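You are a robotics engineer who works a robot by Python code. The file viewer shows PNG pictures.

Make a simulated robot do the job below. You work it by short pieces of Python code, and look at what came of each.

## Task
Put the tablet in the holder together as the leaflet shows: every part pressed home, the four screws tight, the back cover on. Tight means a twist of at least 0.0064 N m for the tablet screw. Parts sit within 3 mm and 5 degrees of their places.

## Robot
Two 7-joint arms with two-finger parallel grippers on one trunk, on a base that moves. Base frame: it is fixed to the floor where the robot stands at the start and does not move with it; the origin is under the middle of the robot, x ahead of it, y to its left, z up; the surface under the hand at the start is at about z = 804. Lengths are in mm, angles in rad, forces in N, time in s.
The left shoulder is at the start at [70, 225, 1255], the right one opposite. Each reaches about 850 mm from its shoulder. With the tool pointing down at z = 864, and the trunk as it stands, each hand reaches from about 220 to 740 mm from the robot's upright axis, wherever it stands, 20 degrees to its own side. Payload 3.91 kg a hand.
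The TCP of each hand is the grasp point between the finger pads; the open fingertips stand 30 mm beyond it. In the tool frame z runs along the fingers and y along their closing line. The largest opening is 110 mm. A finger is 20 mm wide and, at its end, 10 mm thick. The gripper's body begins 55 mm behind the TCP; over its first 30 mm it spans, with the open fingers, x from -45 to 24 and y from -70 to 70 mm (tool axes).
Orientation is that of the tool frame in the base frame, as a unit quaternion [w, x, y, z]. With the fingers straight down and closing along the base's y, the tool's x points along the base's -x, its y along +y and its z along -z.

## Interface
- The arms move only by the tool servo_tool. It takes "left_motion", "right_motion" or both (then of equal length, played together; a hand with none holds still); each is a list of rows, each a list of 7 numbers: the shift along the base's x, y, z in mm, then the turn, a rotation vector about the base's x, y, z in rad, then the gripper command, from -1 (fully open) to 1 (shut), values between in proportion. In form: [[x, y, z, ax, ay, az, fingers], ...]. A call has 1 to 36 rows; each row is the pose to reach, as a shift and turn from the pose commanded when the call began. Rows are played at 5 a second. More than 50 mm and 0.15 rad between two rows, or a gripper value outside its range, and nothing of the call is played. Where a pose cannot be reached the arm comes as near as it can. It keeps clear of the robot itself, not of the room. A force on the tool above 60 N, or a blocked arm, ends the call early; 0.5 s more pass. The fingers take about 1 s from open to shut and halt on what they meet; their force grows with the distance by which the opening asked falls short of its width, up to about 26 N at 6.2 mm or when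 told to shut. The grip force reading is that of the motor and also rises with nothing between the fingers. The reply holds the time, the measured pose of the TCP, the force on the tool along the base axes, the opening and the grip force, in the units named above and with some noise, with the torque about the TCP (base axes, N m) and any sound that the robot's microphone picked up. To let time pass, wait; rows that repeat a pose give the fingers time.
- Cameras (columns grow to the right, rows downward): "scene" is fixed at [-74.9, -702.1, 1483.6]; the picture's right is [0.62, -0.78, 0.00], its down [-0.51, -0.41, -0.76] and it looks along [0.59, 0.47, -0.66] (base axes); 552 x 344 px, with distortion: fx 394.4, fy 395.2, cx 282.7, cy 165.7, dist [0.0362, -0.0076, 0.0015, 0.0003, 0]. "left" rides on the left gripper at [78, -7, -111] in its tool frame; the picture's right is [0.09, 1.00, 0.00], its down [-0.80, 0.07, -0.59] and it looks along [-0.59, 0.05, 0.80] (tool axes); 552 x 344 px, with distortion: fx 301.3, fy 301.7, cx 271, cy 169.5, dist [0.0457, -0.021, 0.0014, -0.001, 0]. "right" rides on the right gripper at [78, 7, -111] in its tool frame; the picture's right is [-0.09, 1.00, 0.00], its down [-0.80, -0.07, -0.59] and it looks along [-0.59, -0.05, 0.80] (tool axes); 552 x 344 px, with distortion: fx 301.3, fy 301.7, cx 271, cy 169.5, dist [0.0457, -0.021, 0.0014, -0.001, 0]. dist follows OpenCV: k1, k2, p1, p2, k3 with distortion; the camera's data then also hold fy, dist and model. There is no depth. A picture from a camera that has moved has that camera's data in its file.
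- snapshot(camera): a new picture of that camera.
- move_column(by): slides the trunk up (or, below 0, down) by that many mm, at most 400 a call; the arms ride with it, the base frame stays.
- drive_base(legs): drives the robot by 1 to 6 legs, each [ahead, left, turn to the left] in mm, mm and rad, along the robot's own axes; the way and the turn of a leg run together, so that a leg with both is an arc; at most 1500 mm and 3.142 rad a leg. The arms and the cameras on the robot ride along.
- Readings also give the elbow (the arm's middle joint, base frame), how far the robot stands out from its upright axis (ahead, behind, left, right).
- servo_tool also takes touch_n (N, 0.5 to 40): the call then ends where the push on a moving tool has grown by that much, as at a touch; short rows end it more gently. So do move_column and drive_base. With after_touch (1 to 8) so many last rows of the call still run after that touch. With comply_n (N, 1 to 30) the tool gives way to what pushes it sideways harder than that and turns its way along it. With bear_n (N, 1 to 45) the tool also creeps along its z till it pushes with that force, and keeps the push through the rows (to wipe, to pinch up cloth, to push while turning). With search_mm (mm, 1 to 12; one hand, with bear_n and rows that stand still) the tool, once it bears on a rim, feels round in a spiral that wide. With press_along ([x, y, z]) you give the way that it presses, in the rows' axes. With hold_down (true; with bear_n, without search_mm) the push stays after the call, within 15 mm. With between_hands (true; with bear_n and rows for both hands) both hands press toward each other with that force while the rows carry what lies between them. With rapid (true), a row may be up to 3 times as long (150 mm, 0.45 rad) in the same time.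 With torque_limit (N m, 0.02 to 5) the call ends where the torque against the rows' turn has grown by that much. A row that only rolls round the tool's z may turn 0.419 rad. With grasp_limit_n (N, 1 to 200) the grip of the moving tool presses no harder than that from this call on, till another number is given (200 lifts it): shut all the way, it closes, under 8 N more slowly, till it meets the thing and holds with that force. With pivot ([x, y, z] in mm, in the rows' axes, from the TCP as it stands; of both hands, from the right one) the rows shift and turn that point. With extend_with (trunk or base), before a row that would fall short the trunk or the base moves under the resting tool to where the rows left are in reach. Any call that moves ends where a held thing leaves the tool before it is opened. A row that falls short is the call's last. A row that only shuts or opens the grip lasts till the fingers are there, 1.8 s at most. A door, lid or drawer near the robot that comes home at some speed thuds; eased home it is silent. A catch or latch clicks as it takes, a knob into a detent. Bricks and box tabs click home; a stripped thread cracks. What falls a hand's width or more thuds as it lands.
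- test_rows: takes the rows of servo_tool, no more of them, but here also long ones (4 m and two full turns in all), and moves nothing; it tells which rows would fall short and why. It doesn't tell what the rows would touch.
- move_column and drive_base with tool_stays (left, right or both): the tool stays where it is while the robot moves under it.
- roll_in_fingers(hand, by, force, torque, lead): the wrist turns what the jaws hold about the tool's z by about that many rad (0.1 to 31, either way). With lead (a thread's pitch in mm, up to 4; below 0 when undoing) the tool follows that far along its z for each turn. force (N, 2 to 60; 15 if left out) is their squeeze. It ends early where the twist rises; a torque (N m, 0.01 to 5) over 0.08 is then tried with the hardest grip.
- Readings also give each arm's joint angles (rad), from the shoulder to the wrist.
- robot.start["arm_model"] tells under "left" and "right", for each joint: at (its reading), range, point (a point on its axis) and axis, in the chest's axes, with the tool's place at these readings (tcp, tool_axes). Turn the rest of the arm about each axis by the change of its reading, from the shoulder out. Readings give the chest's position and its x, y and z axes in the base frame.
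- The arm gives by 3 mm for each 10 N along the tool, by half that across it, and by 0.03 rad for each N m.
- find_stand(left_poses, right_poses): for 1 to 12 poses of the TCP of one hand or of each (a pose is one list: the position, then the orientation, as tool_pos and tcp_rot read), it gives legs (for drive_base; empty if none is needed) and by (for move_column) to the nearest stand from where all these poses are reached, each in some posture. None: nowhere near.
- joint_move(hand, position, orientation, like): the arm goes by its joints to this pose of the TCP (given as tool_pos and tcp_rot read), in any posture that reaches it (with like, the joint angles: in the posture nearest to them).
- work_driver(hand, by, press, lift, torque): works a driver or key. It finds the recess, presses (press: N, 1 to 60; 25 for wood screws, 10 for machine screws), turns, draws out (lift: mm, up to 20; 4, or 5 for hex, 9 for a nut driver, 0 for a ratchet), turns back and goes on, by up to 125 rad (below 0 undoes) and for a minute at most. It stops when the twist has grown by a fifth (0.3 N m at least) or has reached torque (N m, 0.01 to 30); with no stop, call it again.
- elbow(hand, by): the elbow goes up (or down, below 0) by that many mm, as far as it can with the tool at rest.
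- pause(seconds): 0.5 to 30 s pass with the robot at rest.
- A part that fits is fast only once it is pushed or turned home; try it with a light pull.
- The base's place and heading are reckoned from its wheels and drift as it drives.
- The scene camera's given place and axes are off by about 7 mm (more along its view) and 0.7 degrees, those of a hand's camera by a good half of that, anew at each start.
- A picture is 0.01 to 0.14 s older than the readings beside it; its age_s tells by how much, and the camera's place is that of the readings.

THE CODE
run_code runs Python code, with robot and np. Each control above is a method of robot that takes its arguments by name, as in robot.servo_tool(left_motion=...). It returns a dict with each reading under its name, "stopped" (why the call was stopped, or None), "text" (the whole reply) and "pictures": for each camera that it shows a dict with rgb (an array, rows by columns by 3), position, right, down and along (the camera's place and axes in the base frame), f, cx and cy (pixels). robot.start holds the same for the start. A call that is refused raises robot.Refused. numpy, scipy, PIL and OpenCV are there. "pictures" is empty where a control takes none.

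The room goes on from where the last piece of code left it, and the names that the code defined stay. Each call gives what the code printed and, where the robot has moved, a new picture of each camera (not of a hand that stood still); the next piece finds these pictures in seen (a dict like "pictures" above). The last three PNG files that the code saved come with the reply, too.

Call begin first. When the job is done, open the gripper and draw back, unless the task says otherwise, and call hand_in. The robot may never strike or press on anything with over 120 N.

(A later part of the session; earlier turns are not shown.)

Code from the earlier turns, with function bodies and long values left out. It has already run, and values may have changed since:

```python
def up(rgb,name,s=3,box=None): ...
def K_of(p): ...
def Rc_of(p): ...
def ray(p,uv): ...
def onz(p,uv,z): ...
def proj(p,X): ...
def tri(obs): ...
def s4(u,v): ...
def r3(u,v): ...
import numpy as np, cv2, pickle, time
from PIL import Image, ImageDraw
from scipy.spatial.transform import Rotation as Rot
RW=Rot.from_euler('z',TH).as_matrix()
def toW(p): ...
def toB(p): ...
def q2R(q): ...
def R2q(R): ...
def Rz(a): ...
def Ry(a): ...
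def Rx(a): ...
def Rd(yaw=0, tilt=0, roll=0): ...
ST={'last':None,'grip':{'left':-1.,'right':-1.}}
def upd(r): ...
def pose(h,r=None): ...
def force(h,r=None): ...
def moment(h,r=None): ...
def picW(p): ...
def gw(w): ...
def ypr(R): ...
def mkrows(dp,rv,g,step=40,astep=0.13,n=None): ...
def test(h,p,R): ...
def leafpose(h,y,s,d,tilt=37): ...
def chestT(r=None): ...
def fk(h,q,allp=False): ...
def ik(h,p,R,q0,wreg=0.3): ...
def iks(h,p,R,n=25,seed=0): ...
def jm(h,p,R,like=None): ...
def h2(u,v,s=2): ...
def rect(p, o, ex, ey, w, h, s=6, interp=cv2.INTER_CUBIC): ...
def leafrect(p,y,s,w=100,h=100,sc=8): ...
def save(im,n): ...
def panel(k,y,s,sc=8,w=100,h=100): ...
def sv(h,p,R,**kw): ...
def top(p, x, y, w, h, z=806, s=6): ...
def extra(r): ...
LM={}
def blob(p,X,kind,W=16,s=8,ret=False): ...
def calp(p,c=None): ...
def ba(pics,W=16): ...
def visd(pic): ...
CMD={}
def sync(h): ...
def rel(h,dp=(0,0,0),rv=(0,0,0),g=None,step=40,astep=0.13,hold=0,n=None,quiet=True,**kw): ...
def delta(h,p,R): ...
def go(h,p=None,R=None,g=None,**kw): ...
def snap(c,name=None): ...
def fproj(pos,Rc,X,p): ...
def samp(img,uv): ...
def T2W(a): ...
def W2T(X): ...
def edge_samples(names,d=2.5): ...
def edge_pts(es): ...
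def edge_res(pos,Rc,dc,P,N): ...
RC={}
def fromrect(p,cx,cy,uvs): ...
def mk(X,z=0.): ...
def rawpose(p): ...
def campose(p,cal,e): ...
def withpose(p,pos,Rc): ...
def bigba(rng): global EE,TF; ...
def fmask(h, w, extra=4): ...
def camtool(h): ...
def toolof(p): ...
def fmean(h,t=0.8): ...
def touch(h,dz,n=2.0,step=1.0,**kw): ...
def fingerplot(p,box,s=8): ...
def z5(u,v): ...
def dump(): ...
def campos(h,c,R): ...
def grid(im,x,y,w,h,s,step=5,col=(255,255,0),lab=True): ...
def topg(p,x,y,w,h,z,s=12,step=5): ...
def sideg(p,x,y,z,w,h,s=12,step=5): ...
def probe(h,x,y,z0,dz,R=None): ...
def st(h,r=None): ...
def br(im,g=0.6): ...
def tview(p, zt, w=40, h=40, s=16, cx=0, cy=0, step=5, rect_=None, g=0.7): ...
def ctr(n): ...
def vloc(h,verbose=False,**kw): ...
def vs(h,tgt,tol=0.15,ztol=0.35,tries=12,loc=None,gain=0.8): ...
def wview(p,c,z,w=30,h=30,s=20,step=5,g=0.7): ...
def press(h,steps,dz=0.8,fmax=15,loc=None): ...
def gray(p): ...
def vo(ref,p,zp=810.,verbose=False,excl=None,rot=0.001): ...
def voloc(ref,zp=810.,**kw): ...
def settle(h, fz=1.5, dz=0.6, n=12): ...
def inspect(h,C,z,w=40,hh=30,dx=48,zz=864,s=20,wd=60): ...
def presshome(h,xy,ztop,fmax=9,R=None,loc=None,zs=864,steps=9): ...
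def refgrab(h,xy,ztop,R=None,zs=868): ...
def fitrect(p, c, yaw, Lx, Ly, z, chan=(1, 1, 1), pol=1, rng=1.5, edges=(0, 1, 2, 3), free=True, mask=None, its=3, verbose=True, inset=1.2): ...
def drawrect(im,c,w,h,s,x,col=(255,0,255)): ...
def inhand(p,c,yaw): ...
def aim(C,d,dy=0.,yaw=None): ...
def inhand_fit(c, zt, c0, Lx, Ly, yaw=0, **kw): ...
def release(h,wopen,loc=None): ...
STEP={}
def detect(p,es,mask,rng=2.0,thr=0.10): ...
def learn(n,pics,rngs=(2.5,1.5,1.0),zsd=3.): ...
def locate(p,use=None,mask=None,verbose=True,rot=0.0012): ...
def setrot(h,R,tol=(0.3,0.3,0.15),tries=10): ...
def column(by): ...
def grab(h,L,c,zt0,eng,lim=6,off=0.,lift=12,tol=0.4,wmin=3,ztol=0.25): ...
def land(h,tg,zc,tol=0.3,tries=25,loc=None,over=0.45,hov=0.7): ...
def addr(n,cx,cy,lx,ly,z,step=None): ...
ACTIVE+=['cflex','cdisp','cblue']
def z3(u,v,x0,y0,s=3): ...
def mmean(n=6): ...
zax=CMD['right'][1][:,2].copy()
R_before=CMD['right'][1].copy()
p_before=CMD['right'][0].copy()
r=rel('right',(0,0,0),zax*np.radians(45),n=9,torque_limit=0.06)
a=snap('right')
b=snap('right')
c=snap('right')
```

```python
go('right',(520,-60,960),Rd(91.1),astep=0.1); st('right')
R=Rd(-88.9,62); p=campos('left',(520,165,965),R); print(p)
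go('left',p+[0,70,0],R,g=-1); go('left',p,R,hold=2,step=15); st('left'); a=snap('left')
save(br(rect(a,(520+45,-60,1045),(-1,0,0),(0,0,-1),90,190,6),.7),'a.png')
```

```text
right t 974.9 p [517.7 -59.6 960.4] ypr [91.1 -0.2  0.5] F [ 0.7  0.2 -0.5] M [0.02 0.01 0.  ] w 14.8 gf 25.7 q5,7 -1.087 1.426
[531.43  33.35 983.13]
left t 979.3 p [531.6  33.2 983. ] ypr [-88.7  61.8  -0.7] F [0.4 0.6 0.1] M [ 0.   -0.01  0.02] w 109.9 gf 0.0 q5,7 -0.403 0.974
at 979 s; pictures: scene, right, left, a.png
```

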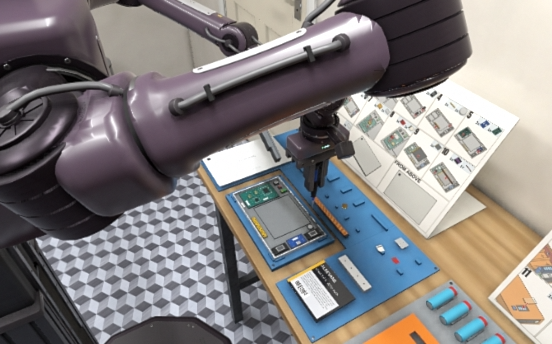

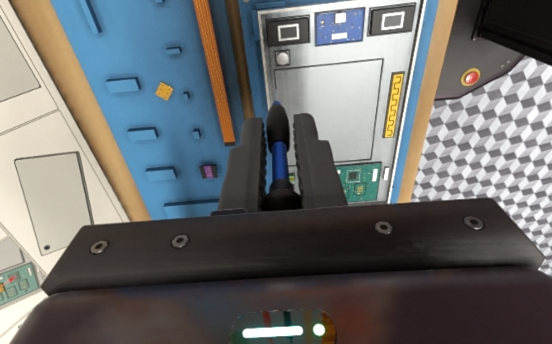

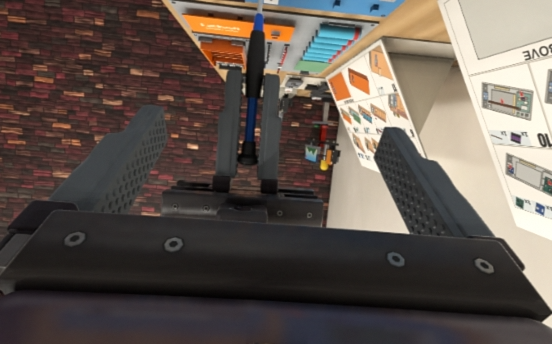

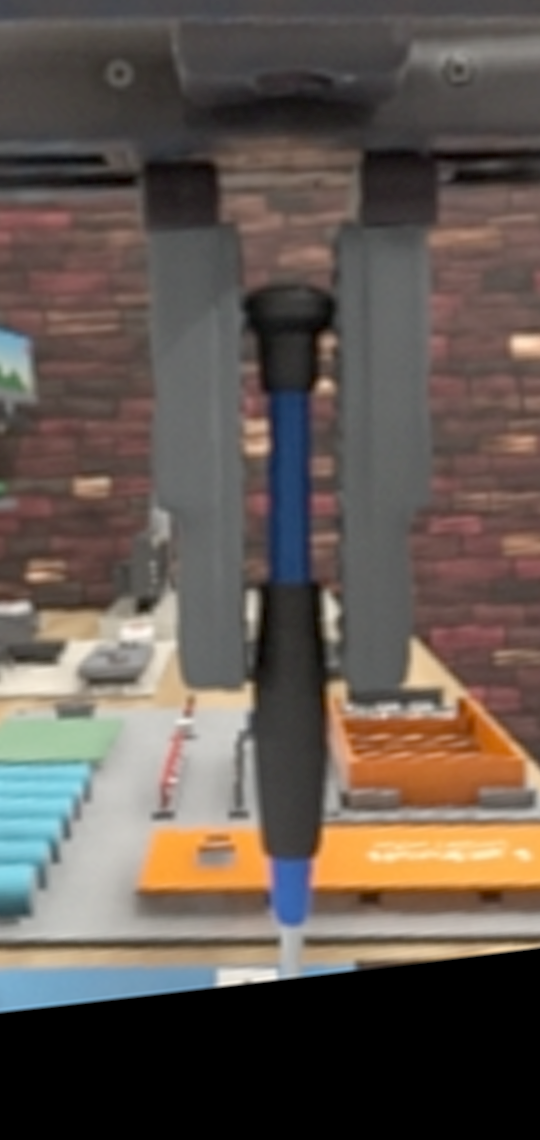

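```python
h='right'
go('left',p+[60,60,0],R)
go(h,(590,-96,960)); go(h,(590,-96,904),step=10,hold=1); setrot(h,Rd(91.1),tol=(.25,.25,.5))
F=settle(h,1.5,0.8,10); z1=pose(h)[0][2]; print('tip z in tool',z1-805)
rel(h,g=1,hold=3,grasp_limit_n=3); st(h)
for i in range(12):
    r=rel(h,(0,0,-2),step=0.7,hold=2); F=RW.T@np.array(r[h+'_mean force']); print(i,pose(h)[0].round(1),F.round(1),r[h+'_grip_width'],r[h+'_grip_force'])
    if F[2]>7: break
b=snap(h); a=snap('left')
up(br(b['rgb'],.8),'a.png',4,(190,60,370,230))
```

```text
rot err [ 0.05  0.01 -0.29] tries 2
  settle 6 F [ 0.1 -0.6  4.2] read [588.59 -95.98 899.8 ]
tip z in tool 94.79999999999995
right t 991.1 p [588.9 -95.4 899.7] ypr [91.5 -0.1 -0.1] F [0.1 0.3 3.7] M [ 0.01 -0.03  0.02] w 15.6 gf 4.2 q5,7 -0.977 1.196
0 [588.6 -95.4 899.4] [-0.1 -0.   5.3] 15.7 5.2
1 [588.4 -94.1 896.6] [-0.  -0.4  4.4] 16.2 2.8
2 [587.9 -95.2 893.7] [-0.1  0.   2.4] 16.1 1.9
3 [587.7 -95.1 892.9] [-0.1 -0.1  2.4] 16.1 2.2
4 [586.9 -95.7 889.7] [ 0.3 -0.3  3.1] 16.1 2.3
5 [587.1 -95.  886.9] [-0.4 -0.1  3. ] 16.1 2.0
6 [588.7 -94.3 884.9] [ 0.3 -0.3  2.4] 16.1 2.0
   >> stopped in row 5 (right hand): the held thing left the tool; the commanded pose is now the measured one
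right t 1000.2 p [588.1 -95.6 882.2] ypr [91.4 -0.2  0.1] F [-0.3  0.3 -0.4] M [-0.01  0.04  0.02] w 13.5 gf 0.0 q5,7 -0.986 1.173
7 [588.1 -95.6 882.2] [-0.3  0.4  0.9] 13.5 0.0
8 [586.4 -96.6 880.5] [ 0.1 -0.8  2.8] 12.1 2.4
9 [587.  -95.5 879.4] [-0.  -0.6  2.8] 12.0 2.5
10 [587.1 -95.1 878.9] [-1.1 -0.3  6.6] 12.0 2.0
11 [587.8 -94.6 877.7] [-0.8 -1.  10.3] 12.1 3.4
at 1005 s; pictures: scene, right, left, a.png
```

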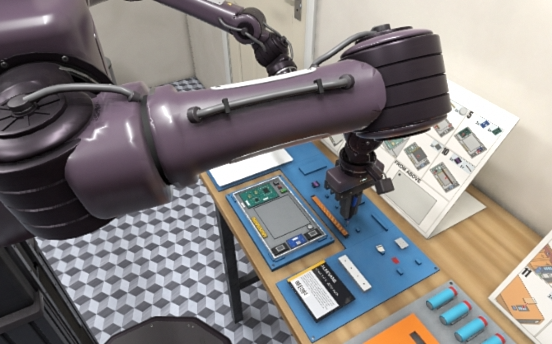

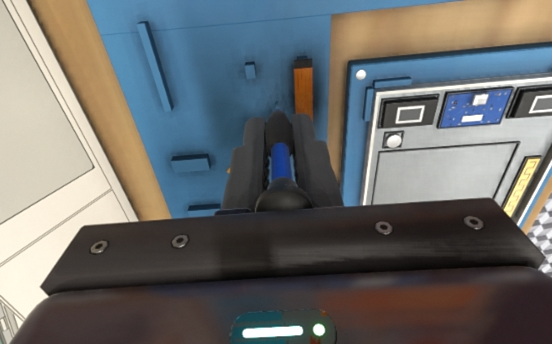

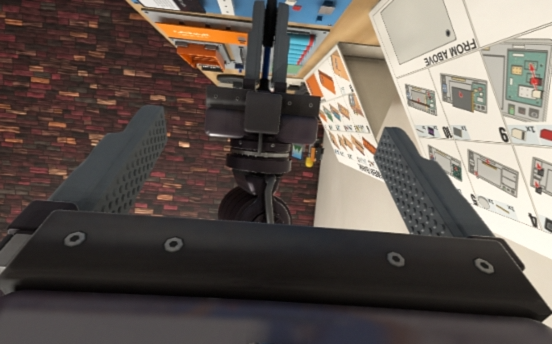

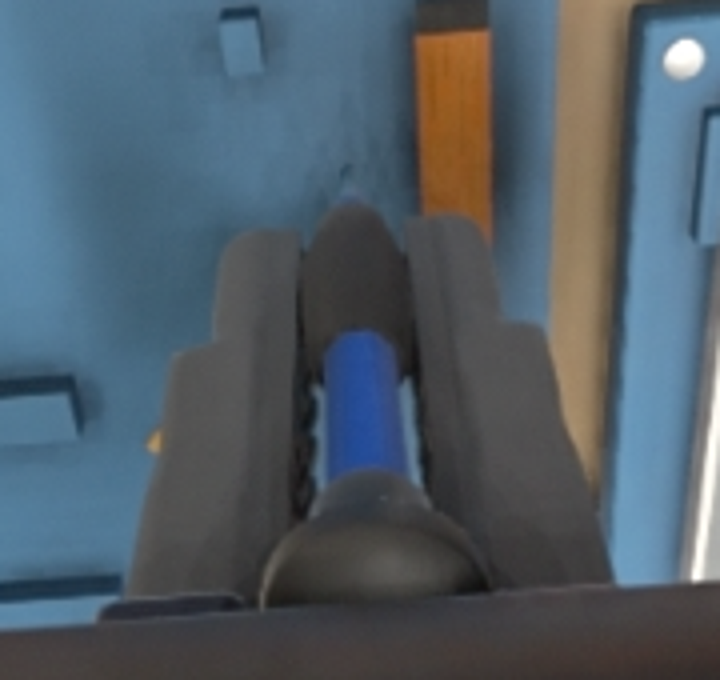

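```python
rel(h,(0,0,2.5),g=1,hold=3,grasp_limit_n=200); st(h)
rel(h,(0,0,40),step=6); go(h,(520,-60,940)); go(h,None,Rd(1.1),astep=0.1,hold=2); st(h)
R=Rd(-88.9,58); p=campos('left',(520,170,945),R)
go('left',p+[20,60,0],R); go('left',p,R,hold=2,step=15); a=snap('left')
save(br(rect(a,(520+55,-60,1015),(-1,0,0),(0,0,-1),110,165,6),.7),'a.png'); print(toolof(snap(h))[0])
```

```text
right t 1005.6 p [587.6 -95.  878.1] ypr [91.4 -0.3  0. ] F [-0.9  0.1  4.4] M [0.01 0.01 0.02] w 11.2 gf 23.7 q5,7 -0.983 1.168
right t 1012.2 p [518.3 -60.4 939.7] ypr [ 1.4 -0.4  0.2] F [ 0.2 -0.  -0.4] M [-0.03  0.02 -0.01] w 11.2 gf 23.3 q5,7 -1.283 2.883
[519.54 -60.82 939.75]
at 1015 s; pictures: scene, right, left, a.png
```

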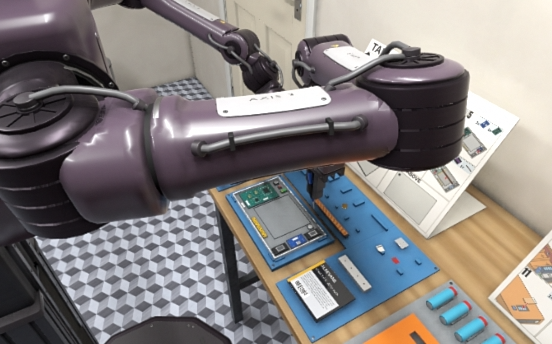

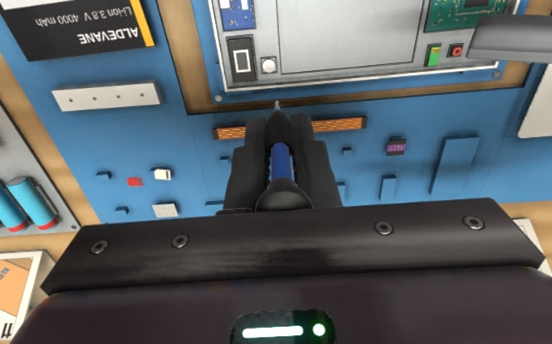

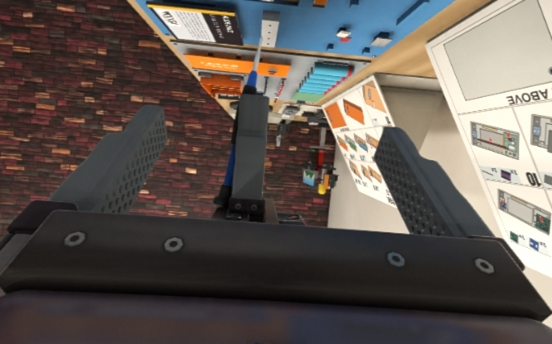

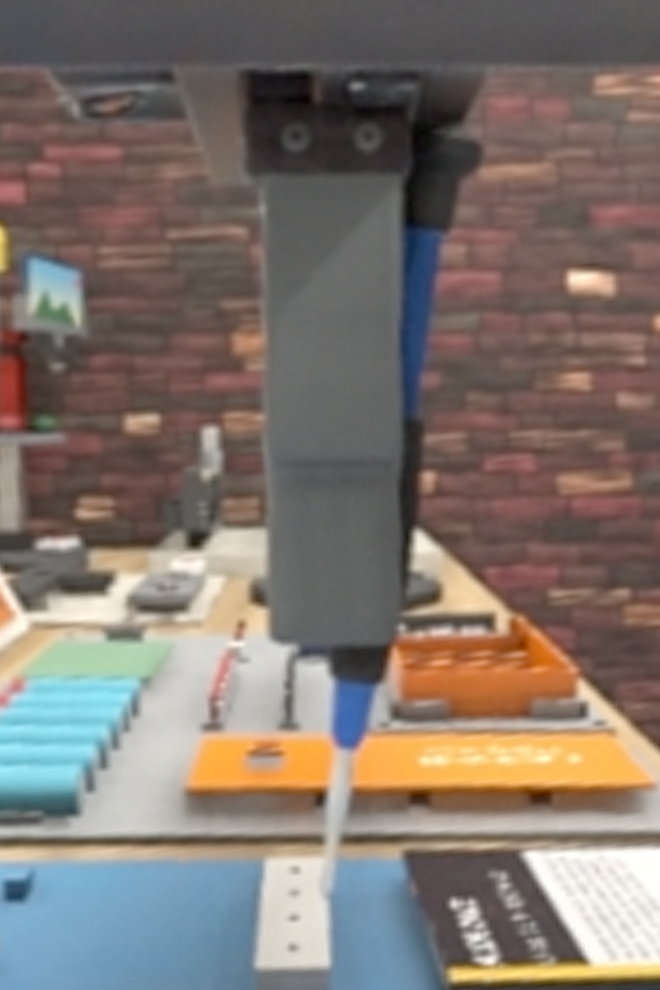

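```python
go('left',CMD['left'][0]+[0,60,20])
go(h,(530,-60,1010),Rd(1.1,-8.25),step=15,hold=1); st(h)
RL=Rd(-88.9,90); pL=np.array([520.6,-60+22,952.])
test('left',pL,RL)
go('left',pL+[0,80,0],RL,g=gw(36),astep=0.1); go('left',pL+[0,22,0],step=10,hold=2); st('left')
a=snap('left'); b=snap('right')
up(br(a['rgb'],.8),'a.png',4,(190,60,370,230)); up(br(b['rgb'],.8),'b.png',4,(190,60,370,230))
```

```text
right t 1017.1 p [ 528.2  -61.  1011. ] ypr [ 1.3 -8.6 -0.2] F [-0.1 -0.8  0.3] M [ 0.01  0.01 -0.03] w 11.2 gf 24.1 q5,7 -1.281 2.848
every row is in reach
left t 1021.0 p [519.  -15.  952.6] ypr [-78.2  89.5 -11. ] F [-0.8  0.6 -0.5] M [-0.02  0.01 -0.03] w 36.2 gf 0.0 q5,7 0.077 0.916
at 1021 s; pictures: scene, right, left, a.png, b.png
```

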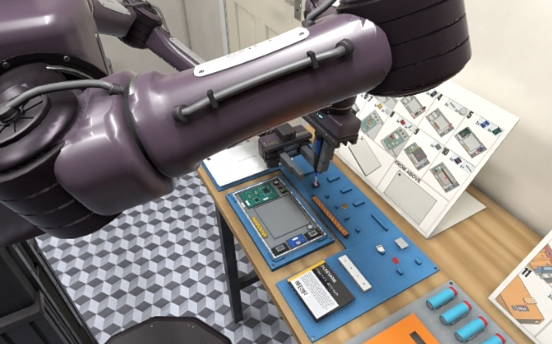

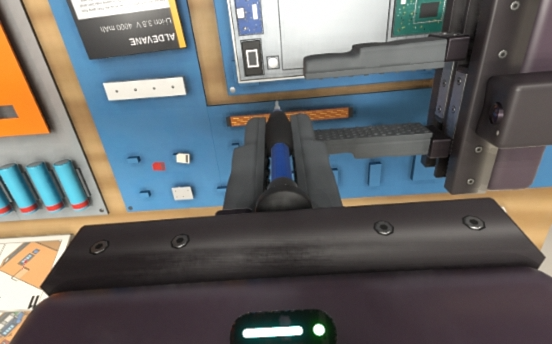

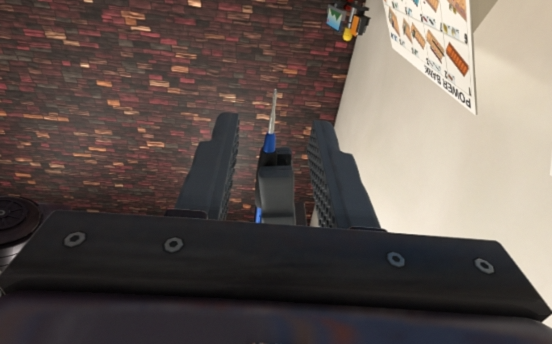

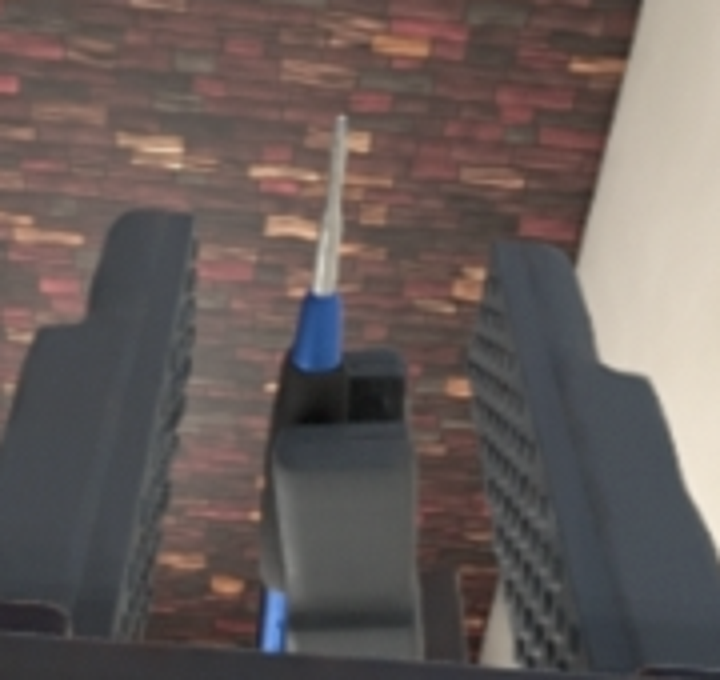

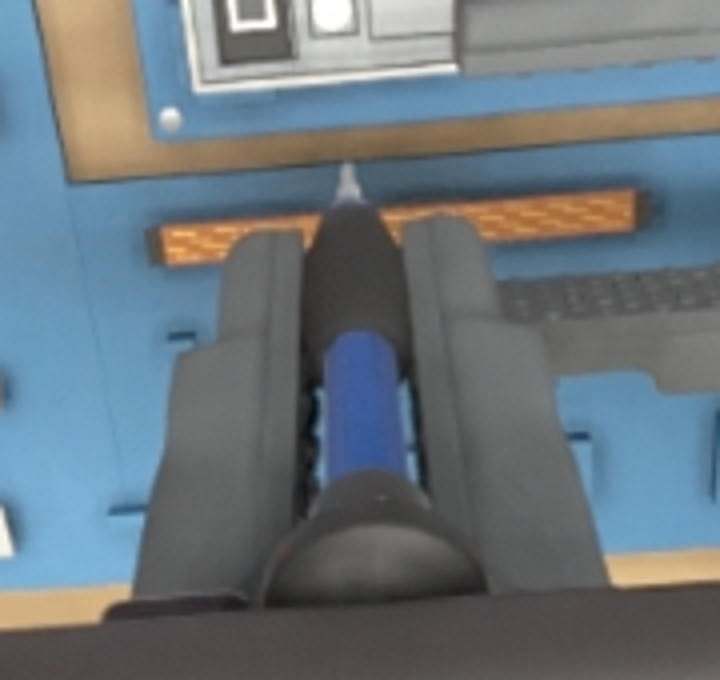

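```python
tipW,e=tri([(a,z3(341,115,190,60,4)),(b,z3(347,162,190,60,4))]); print(tipW,e)
tl,Rl=toolof(a); tr,Rr=toolof(b); print('tip in left',Rl.T@(tipW-tl),'in right',Rr.T@(tipW-tr))
want=np.array([13.5,0,21.]); d=Rl@(Rl.T@(tipW-tl)-want); print(d)
rel('left',d,step=5,hold=1,g=gw(16)); a=snap('left'); b=snap('right')
rel('left',g=1,hold=4,grasp_limit_n=14); st('left'); st('right'); a2=snap('left'); b2=snap('right')
save(np.hstack([cv2.resize(br(q['rgb'][80:200,235:320].copy(),.8),None,fx=4,fy=4,interpolation=cv2.INTER_CUBIC) for q in (a,a2,b,b2)]),'a.png')
```

```text
[518.07 -62.82 934.59] [array([0.5, 0.2]), array([-0.1, -0.4])]
tip in left [17.16 -1.03 47.69] in right [-0.87 -0.85 75.13]
[ -0.6  -26.67  -3.87]
code95:6: UserWarning: Gimbal lock detected. Setting third angle to zero since it is not possible to uniquely determine all angles.
  rel('left',g=1,hold=4,grasp_limit_n=14); st('left'); st('right'); a2=snap('left'); b2=snap('right')
left t 1024.5 p [518.5 -42.8 949.2] ypr [-88.9  90.    0. ] F [ 0.  -0.5  0.9] M [0.01 0.03 0.03] w 2.0 gf 13.2 q5,7 0.079 0.906
right t 1024.5 p [ 528.4  -60.4 1009.7] ypr [ 1.4 -8.5 -0.2] F [-1.2  0.6 -0.1] M [ 0.01 -0.04  0.01] w 11.2 gf 23.6 q5,7 -1.281 2.85
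at 1025 s; pictures: scene, left, a.png
```

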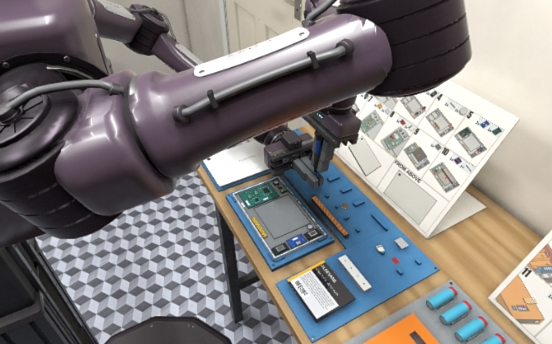

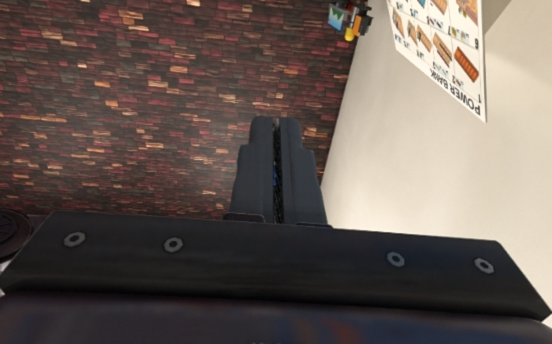

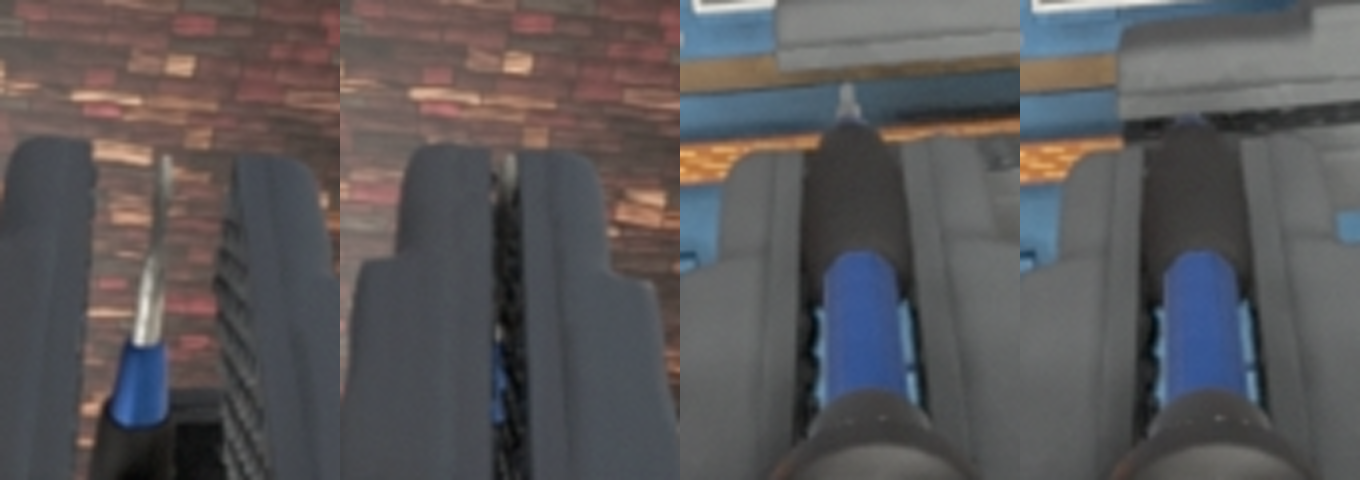

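```python
import warnings; warnings.filterwarnings('ignore')
rel('left',g=1,hold=2,grasp_limit_n=24); 
b0=snap('right'); tr,Rr=toolof(b0)
rel(h,(0,0,1.0),g=gw(23),hold=3); b1=snap('right'); st('left')
tipc=CMD[h][0]-[0,0,1.0]+CMD[h][1]@np.array([-0.9,-0.85,75.1])
Rn=Rd(1.1,0.2); go(h,tipc-Rn@np.array([0,0,77.5]),Rn,step=2,astep=0.02,hold=2); st(h); b2=snap('right')
def axisplot(p,box=(235,80,320,230),s=5,xs=0,zs=(-45,-30,-4,30,41,51,77)):
    pos,Rc=camtool(p['cam']); im=Image.fromarray(br(p['rgb'],.75)).crop(box).resize(((box[2]-box[0])*s,(box[3]-box[1])*s),Image.BICUBIC); d=ImageDraw.Draw(im)
    for z in zs:
        u=(fproj(pos,Rc,np.array([xs,0,z]),p)-box[:2]+.5)*s; d.line([(u[0]-4,u[1]),(u[0]+4,u[1])],fill=(255,0,0)); d.line([(u[0],u[1]-4),(u[0],u[1]+4)],fill=(255,0,0))
    for z,r in ((-4.3,3.8),(-37.5,3.8),(-49,8)):
        th=np.linspace(0,6.3,40); u=(fproj(pos,Rc,np.c_[r*np.cos(th),r*np.sin(th),np.full(40,z)],p)-box[:2]+.5)*s; d.line([tuple(x) for x in u],fill=(255,255,0))
    return np.array(im)
save(np.hstack([axisplot(q) for q in (b0,b1,b2)]),'a.png')
```

```text
left t 1026.6 p [518.5 -42.6 949.1] ypr [-89.2  90.    0. ] F [-0.2  0.4  0.7] M [-0.02 -0.02  0.01] w 2.2 gf 13.4 q5,7 0.079 0.906
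right t 1028.7 p [ 517.9  -60.8 1013.4] ypr [ 1.4 -0.2 -0.3] F [-0.6  1.1 -0.3] M [ 0.04 -0.02  0.04] w 23.2 gf 0.0 q5,7 -1.246 2.969
at 1029 s; pictures: scene, right, left, a.png
```

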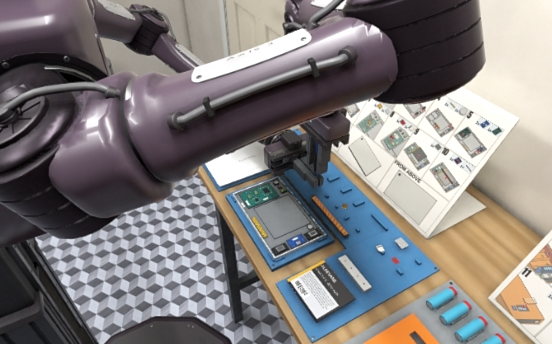

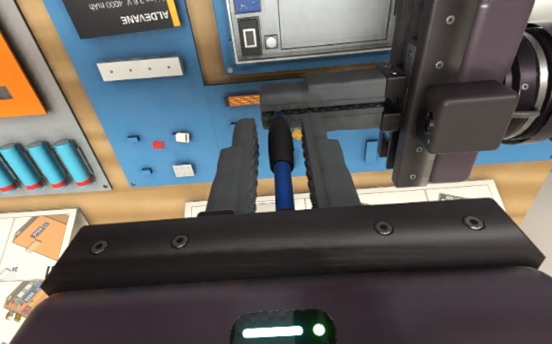

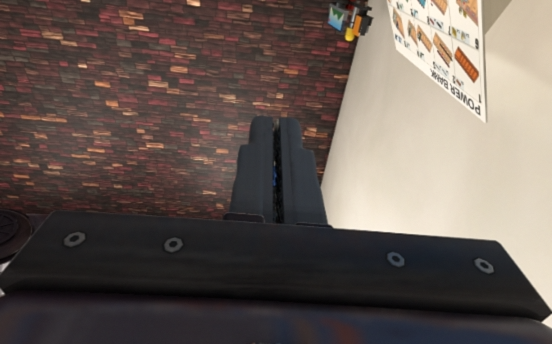

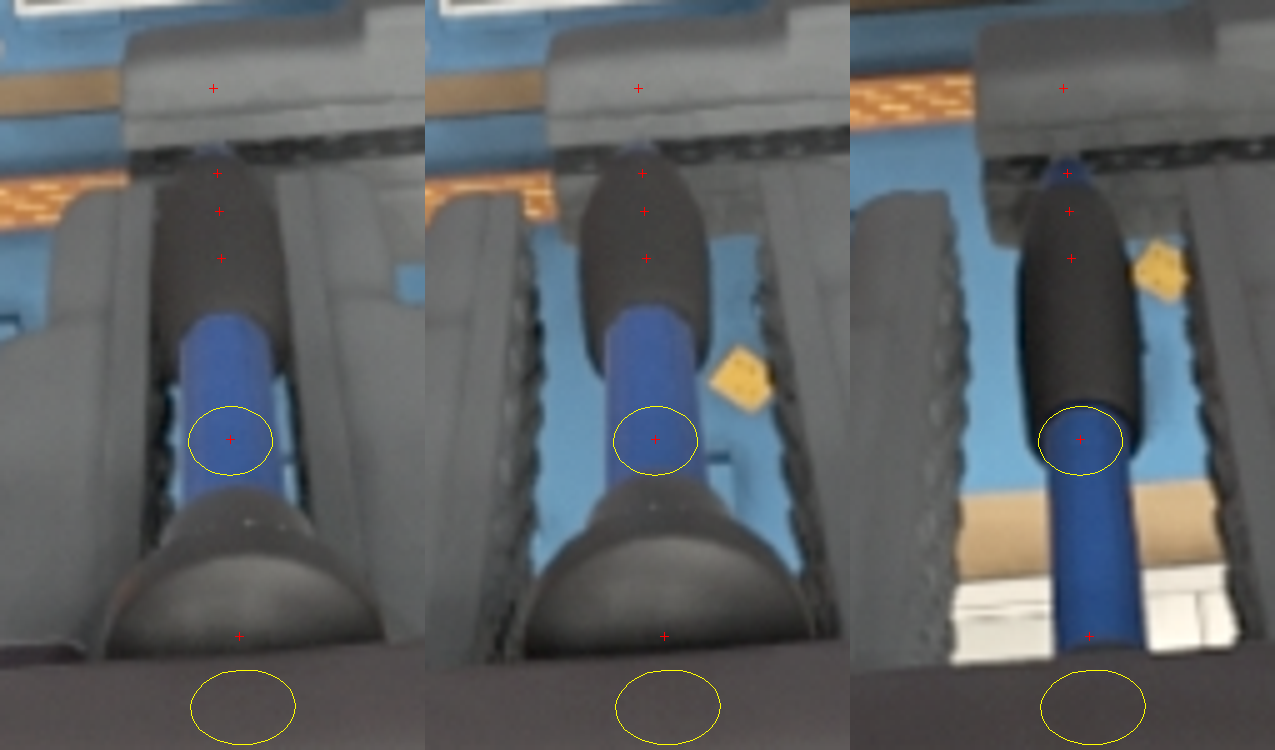

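```python
rel(h,g=1,hold=4,grasp_limit_n=8); st(h); st('left')
if 10.5<ST['last']['right_grip_width']<12.8:
    rel(h,g=1,hold=3,grasp_limit_n=200); st(h)
    rel('left',g=gw(24),hold=3); b1=snap('right')
    rel('left',(0,25,0),step=6,g=gw(40),hold=2); a=snap('left'); b2=snap('right')
    save(np.hstack([axisplot(q) for q in (b1,b2)]),'a.png'); up(br(a['rgb'],.8),'b.png',4,(190,60,370,230))
```

```text
right t 1030.9 p [ 517.6  -60.8 1013.2] ypr [ 1.3  0.  -0.1] F [-0.   0.1  0.5] M [ 0.03 -0.05  0.02] w 11.6 gf 8.8 q5,7 -1.244 2.972
left t 1030.9 p [518.4 -42.8 949.3] ypr [146.8  89.9 124. ] F [0.3 0.1 0.9] M [-0.03 -0.   -0.03] w 2.2 gf 13.3 q5,7 0.079 0.906
right t 1031.8 p [ 517.6  -60.8 1013.3] ypr [ 1.3  0.1 -0.1] F [-0.6  0.3  0.3] M [ 0.   -0.03  0.04] w 11.2 gf 25.7 q5,7 -1.244 2.971
at 1035 s; pictures: scene, right, left, a.png, b.png
```

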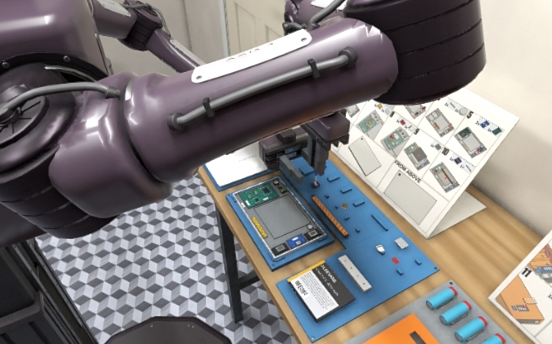

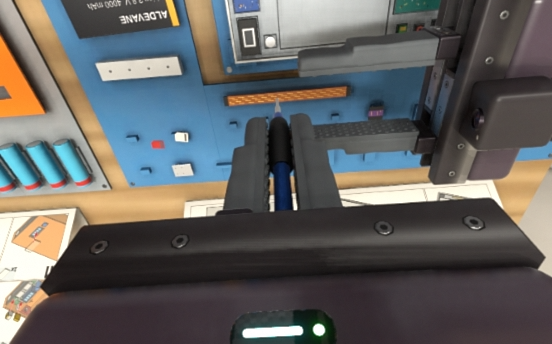

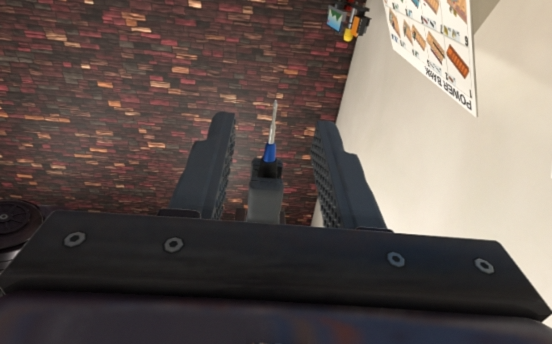

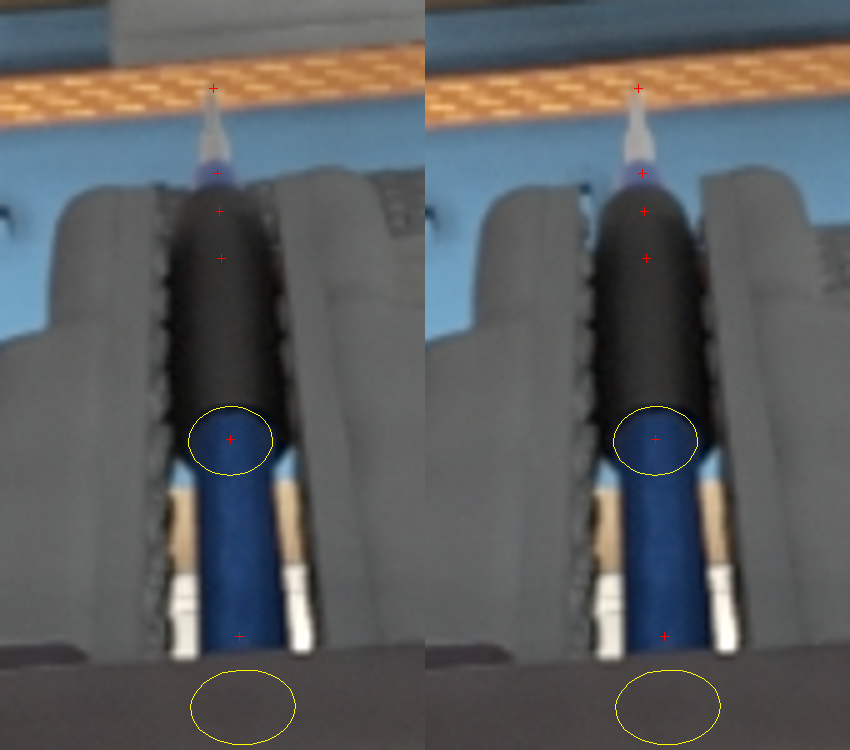

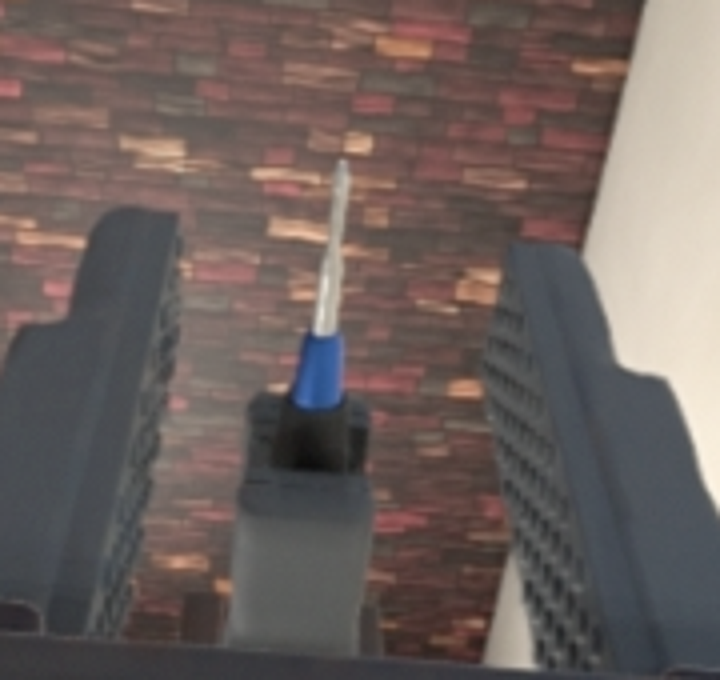

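```python
go('left',CMD['left'][0]+[0,130,0],g=-1)
def leftview(X,d=195,z=886,tilt=45,az=-88.9):
    R=Rd(az,tilt); u=Rz(az)[:,0]; c=np.array([X[0],X[1],z])-u*d; return campos('left',c,R),R
go(h,(470,-20,960),Rd(1.1)); vs(h,(470,-20,897),0.6,0.5)
p,R=leftview((470,-20)); go('left',p+[0,40,50],R); go('left',p,R,step=15,hold=2); st('left')
TC=[]
for yaw in (1.1,91.1,181.1):
    go(h,None,Rd(yaw),hold=2); b,t=vloc(h,True); a,tl=vloc('left',True); TC.append((a,b))
def toolside(a,b,z0=50,z1=84,w=16,s=22):
    # left picture rectified on the vertical plane through the right tool axis; ticks are mm from that axis and tool z
    t,R=toolof(b); v=t-a['position']; v-=R[:,2]*(v@R[:,2]); v/=np.linalg.norm(v); ex=np.cross(R[:,2],v)
    im=br(rect(a,t+R[:,2]*z0-ex*w/2,ex,R[:,2],w,z1-z0,s),.8); I=Image.fromarray(im); d=ImageDraw.Draw(I)
    for z in range(int(z0),int(z1)+1,2):
        d.text((2,(z-z0)*s-5),str(z),fill=(255,255,0))
        for k in (-4,-2,0,2,4): d.point(((w/2+k)*s,(z-z0)*s),fill=(255,0,0)); d.line([((w/2+k)*s-1,(z-z0)*s),((w/2+k)*s+1,(z-z0)*s)],fill=(255,0,0))
    print('  picture right = tool',(R.T@ex).round(2)); return np.array(I)
save(np.hstack([toolside(a,b) for a,b in TC]),'a.png')
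```

```text
>> right hand out of reach, approached as far as the arm can: row 3 (row 3: joint 5, 7 at its end (1 is at the shoulder); short by 11.0 mm and 0.0 rad)
Traceback (most recent call last):
  File "code98", line 5, in <module>
    go(h,(470,-20,960),Rd(1.1)); vs(h,(470,-20,897),0.6,0.5)
    ~~^^^^^^^^^^^^^^^^^^^^^^^^^
RuntimeError: out of reach
at 1037 s; pictures: scene, right, left
```

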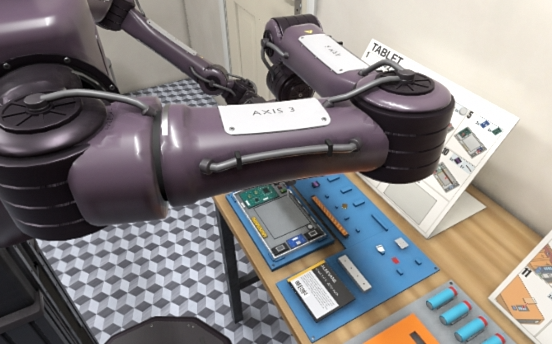

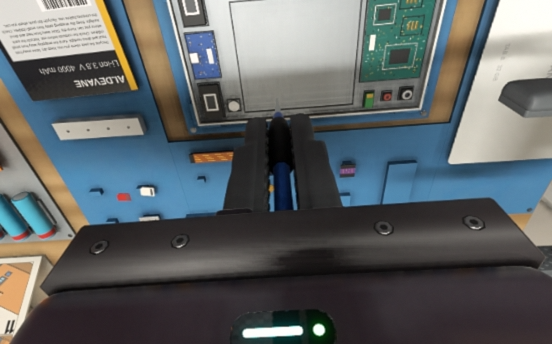

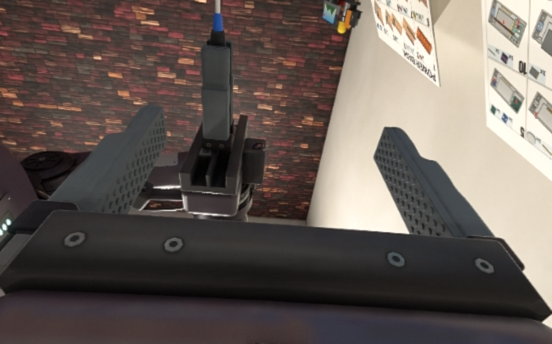

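```python
column(60)
go(h,(470,-20,960),Rd(46.1)); vs(h,(470,-20,897),0.6,0.5)
p,R=leftview((470,-20)); go('left',p+[0,40,50],R); go('left',p,R,step=15,hold=2); st('left')
TC=[]
for yaw in (46.1,91.1,181.1,271.1-45):
    go(h,None,Rd(yaw),hold=2); b,t=vloc(h,True); a,tl=vloc('left',True); TC.append((a,b))
def toolside(a,b,z0=50,z1=84,w=16,s=22):
    t,R=toolof(b); v=t-a['position']; v-=R[:,2]*(v@R[:,2]); v/=np.linalg.norm(v); ex=np.cross(R[:,2],v)
    im=br(rect(a,t+R[:,2]*z0-ex*w/2,ex,R[:,2],w,z1-z0,s),.8); I=Image.fromarray(im); d=ImageDraw.Draw(I)
    for z in range(int(z0),int(z1)+1,2):
        d.text((2,(z-z0)*s-5),str(z),fill=(255,255,0))
        for k in (-4,-2,0,2,4): d.line([((w/2+k)*s-1,(z-z0)*s),((w/2+k)*s+1,(z-z0)*s)],fill=(255,0,0))
    print('  picture right = tool',(R.T@ex).round(2)); return np.array(I)
save(np.hstack([toolside(a,b) for a,b in TC]),'a.png')
```

```text
vs 3 tcp [470.58 -20.06 897.2 ] err [ 0.58 -0.06  0.2 ] ypr [45.98  0.12  0.04]
left t 1046.0 p [475.9  44.  865.6] ypr [-88.7  44.9  -0.4] F [-0.9 -0.  -0.3] M [ 0.02 -0.03  0.02] w 109.8 gf 0.1 q5,7 -0.356 0.801
  locate nx,ny 97 75 med 0.031 e [-0.53  0.26  0.29] [-0.04  0.01 -0.07] tcp [470.58 -20.2  897.2 ] vs cmd [-0.   -0.14  0.  ]
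  locate nx,ny 129 28 med 0.076 e [ 0.49 -0.68 -0.07] [-0.11 -0.15  0.07] tcp [476.43  44.19 866.15] vs cmd [-1.24  0.41  1.36]
  locate nx,ny 97 22 med 0.04 e [ 0.61 -0.71  0.42] [ 0.03 -0.01 -0.06] tcp [470.49 -20.77 896.75] vs cmd [-0.08 -0.71 -0.45]
  locate nx,ny 132 29 med 0.07 e [ 0.45 -0.64 -0.09] [-0.11 -0.16  0.07] tcp [476.49  44.27 866.12] vs cmd [-1.19  0.49  1.34]
  locate nx,ny 66 121 med 0.058 e [-0.33 -0.43 -0.12] [ 0.1   0.05 -0.04] tcp [470.9  -19.92 896.87] vs cmd [ 0.32  0.14 -0.32]
  locate nx,ny 129 28 med 0.069 e [ 0.47 -0.75 -0.06] [-0.12 -0.16  0.07] tcp [476.37  43.67 865.98] vs cmd [-1.31 -0.1   1.2 ]
  locate nx,ny 86 58 med 0.058 e [ 0.46 -1.18  0.47] [-0.03 -0.02 -0.06] tcp [470.39 -20.5  897.21] vs cmd [-0.19 -0.44  0.02]
  locate nx,ny 129 29 med 0.079 e [ 0.41 -0.66 -0.06] [-0.11 -0.17  0.08] tcp [476.28  43.63 866.14] vs cmd [-1.4  -0.14  1.35]
  picture right = tool [ 0.71  0.7  -0.  ]
  picture right = tool [ 0.01  1.   -0.  ]
  picture right = tool [-1.    0.01 -0.  ]
  picture right = tool [-0.72 -0.7  -0.  ]
at 1054 s; pictures: scene, right, left, a.png
```

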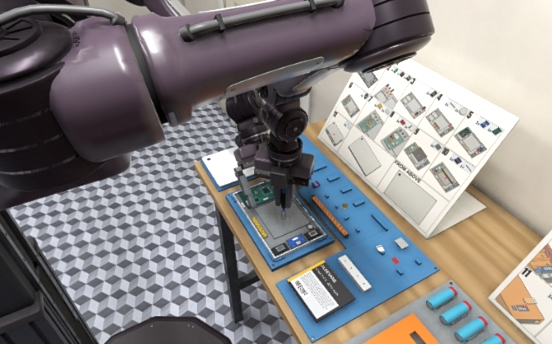

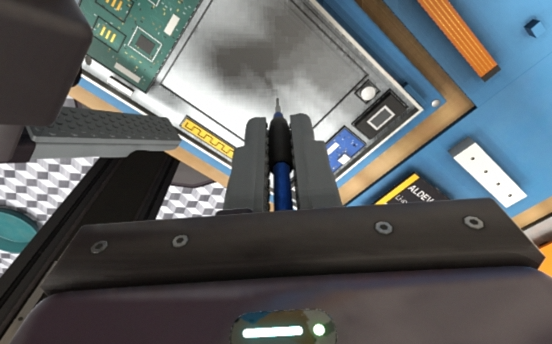

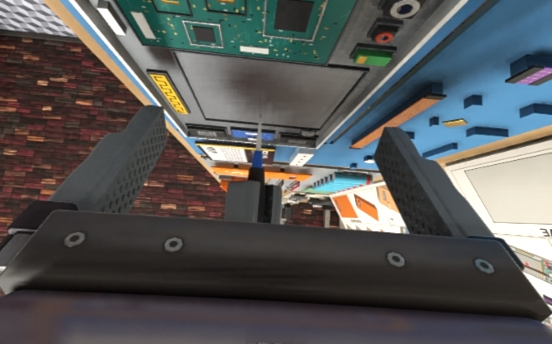

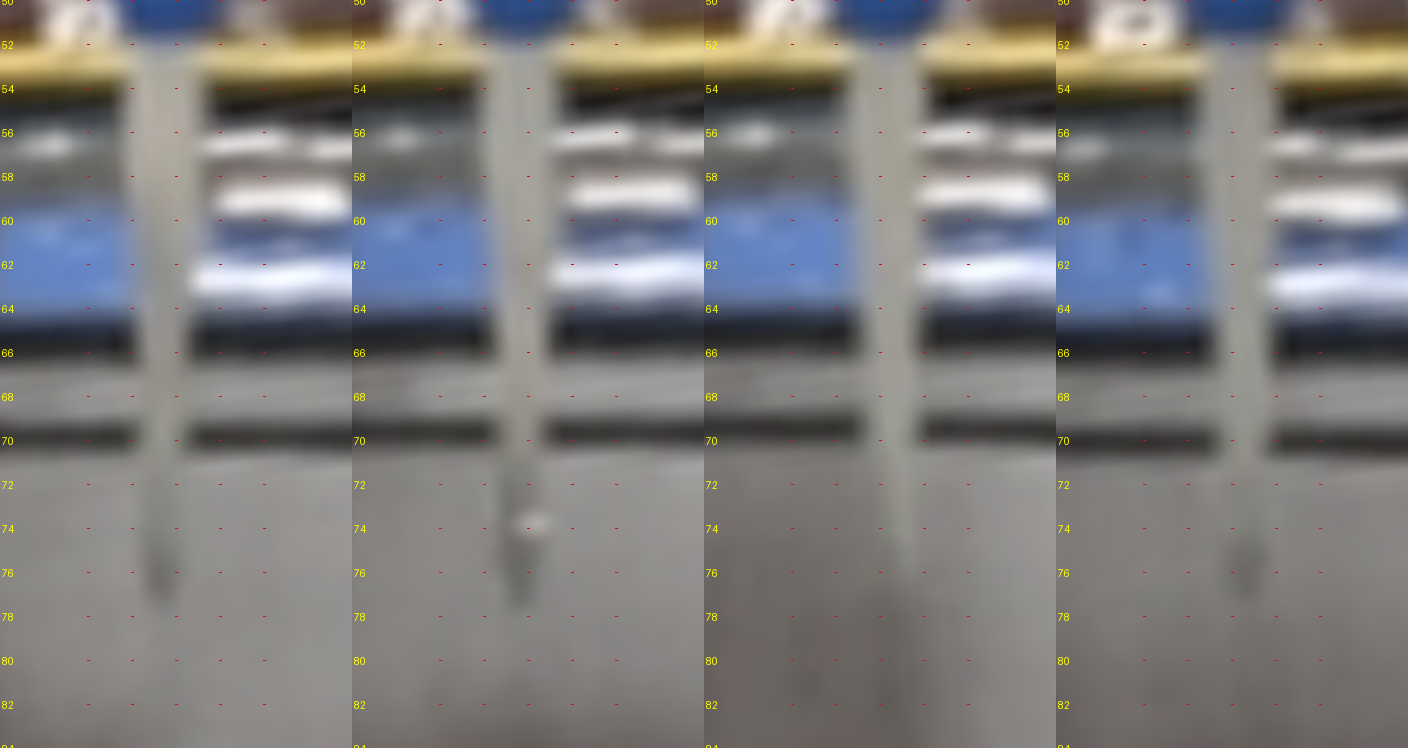

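```python
TIP=np.array([-0.6,-0.25,77.6]); HASDRV=[True]
_fm=fmask
def fmask(h,w,extra=4):
    m=_fm(h,w,extra)
    if h=='right' and HASDRV[0]: cv2.line(m,(277,97),(280,200),1,7)
    return m
go('left',CMD['left'][0]+[0,120,70])
TR=[]
rel(h,(0,0,10))
for pp,yaw in [((520,-130,905),226.1),((515,-170,905),271.1),((510,-150,905),181.1),((510,-200,905),181.1),((500,-130,905),136.1),((520,-150,905),46.1),((545,-160,905),1.1),((545,-200,905),1.1)]:
    go(h,pp,Rd(yaw),hold=2); q,t=vloc(h,True); TR.append(q)
a0=W2T([529.3,-202.6,812.5]); RC['tray']=np.array([a0[0]-9,a0[0]+9,a0[1]-42,a0[1]+42,a0[2]]); STEP['tray']=((1,0,-0.3),1,'sil',25)
learn('tray',TR,(3,2,1.2)); print(ctr('tray'))
TR=[locate(q,use=ACTIVE+['tray'],verbose=False) for q in TR]
SC={}
for k in ('S1','S2','S3','S4'):
    X0=LM[k].copy(); X0[2]=ctr('tray')[2]+.3
    ob=[(q,blob(q,X0,'S',9)) for q in TR]; ob=[o_ for o_ in ob if o_[1] is not None]
    X,e=tri(ob); SC[k]=X; print(k,X,len(ob),np.abs(e).mean().round(2),W2T(X))
save(wview(TR[-1],ctr('tray'),ctr('tray')[2],100,30,15),'a.png')
```

```text
locate nx,ny 62 71 med 0.029 e [1.88 0.19 1.09] [-0.07 -0.01 -0.14] tcp [ 519.95 -130.53  905.25] vs cmd [-0.05 -0.53  0.25]
locate: too few
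  locate nx,ny 63 69 med 0.051 e [ 1.3  -0.03 -0.23] [ 0.06 -0.06 -0.07] tcp [ 510.77 -150.35  904.63] vs cmd [ 0.77 -0.35 -0.37]
  locate nx,ny 47 34 med 0.085 e [ 1.31 -0.45  0.67] [ 0.04  0.03 -0.06] tcp [ 510.39 -199.65  905.3 ] vs cmd [0.39 0.35 0.3 ]
  locate nx,ny 20 12 med 0.038 e [0.29 0.12 0.81] [ 0.02 -0.01  0.  ] tcp [ 499.44 -129.64  904.33] vs cmd [-0.56  0.36 -0.67]
  locate nx,ny 89 56 med 0.042 e [-0.12  2.54  0.42] [ 0.06 -0.04 -0.05] tcp [ 520.42 -150.1   904.7 ] vs cmd [ 0.42 -0.1  -0.3 ]
  locate nx,ny 40 14 med 0.044 e [1.44 0.07 0.85] [ 0.01 -0.01 -0.02] tcp [ 544.93 -159.44  903.91] vs cmd [-0.07  0.56 -1.09]
  locate nx,ny 22 12 med 0.052 e [-0.34  1.84  0.15] [ 0.03  0.   -0.01] tcp [ 544.69 -198.8   905.26] vs cmd [-0.31  1.2   0.26]
tray [  52.99   70.84 -247.33 -163.49   -1.38] size 17.8513488844413 83.84186625536788 n [50 53 32 30] med 0.071
[ 529.85 -202.19  814.39]
locate: too few
S1 [ 529.18 -172.46  814.69] 7 0.36 [  61.81 -175.68   -1.08]
S2 [ 529.74 -192.26  814.49] 6 0.04 [  62.   -195.49   -1.28]
S3 [ 530.16 -212.17  814.47] 6 0.06 [  62.03 -215.4    -1.3 ]
S4 [ 530.51 -232.08  814.36] 6 0.1 [  62.   -235.32   -1.41]
at 1072 s; pictures: scene, right, left, a.png
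```

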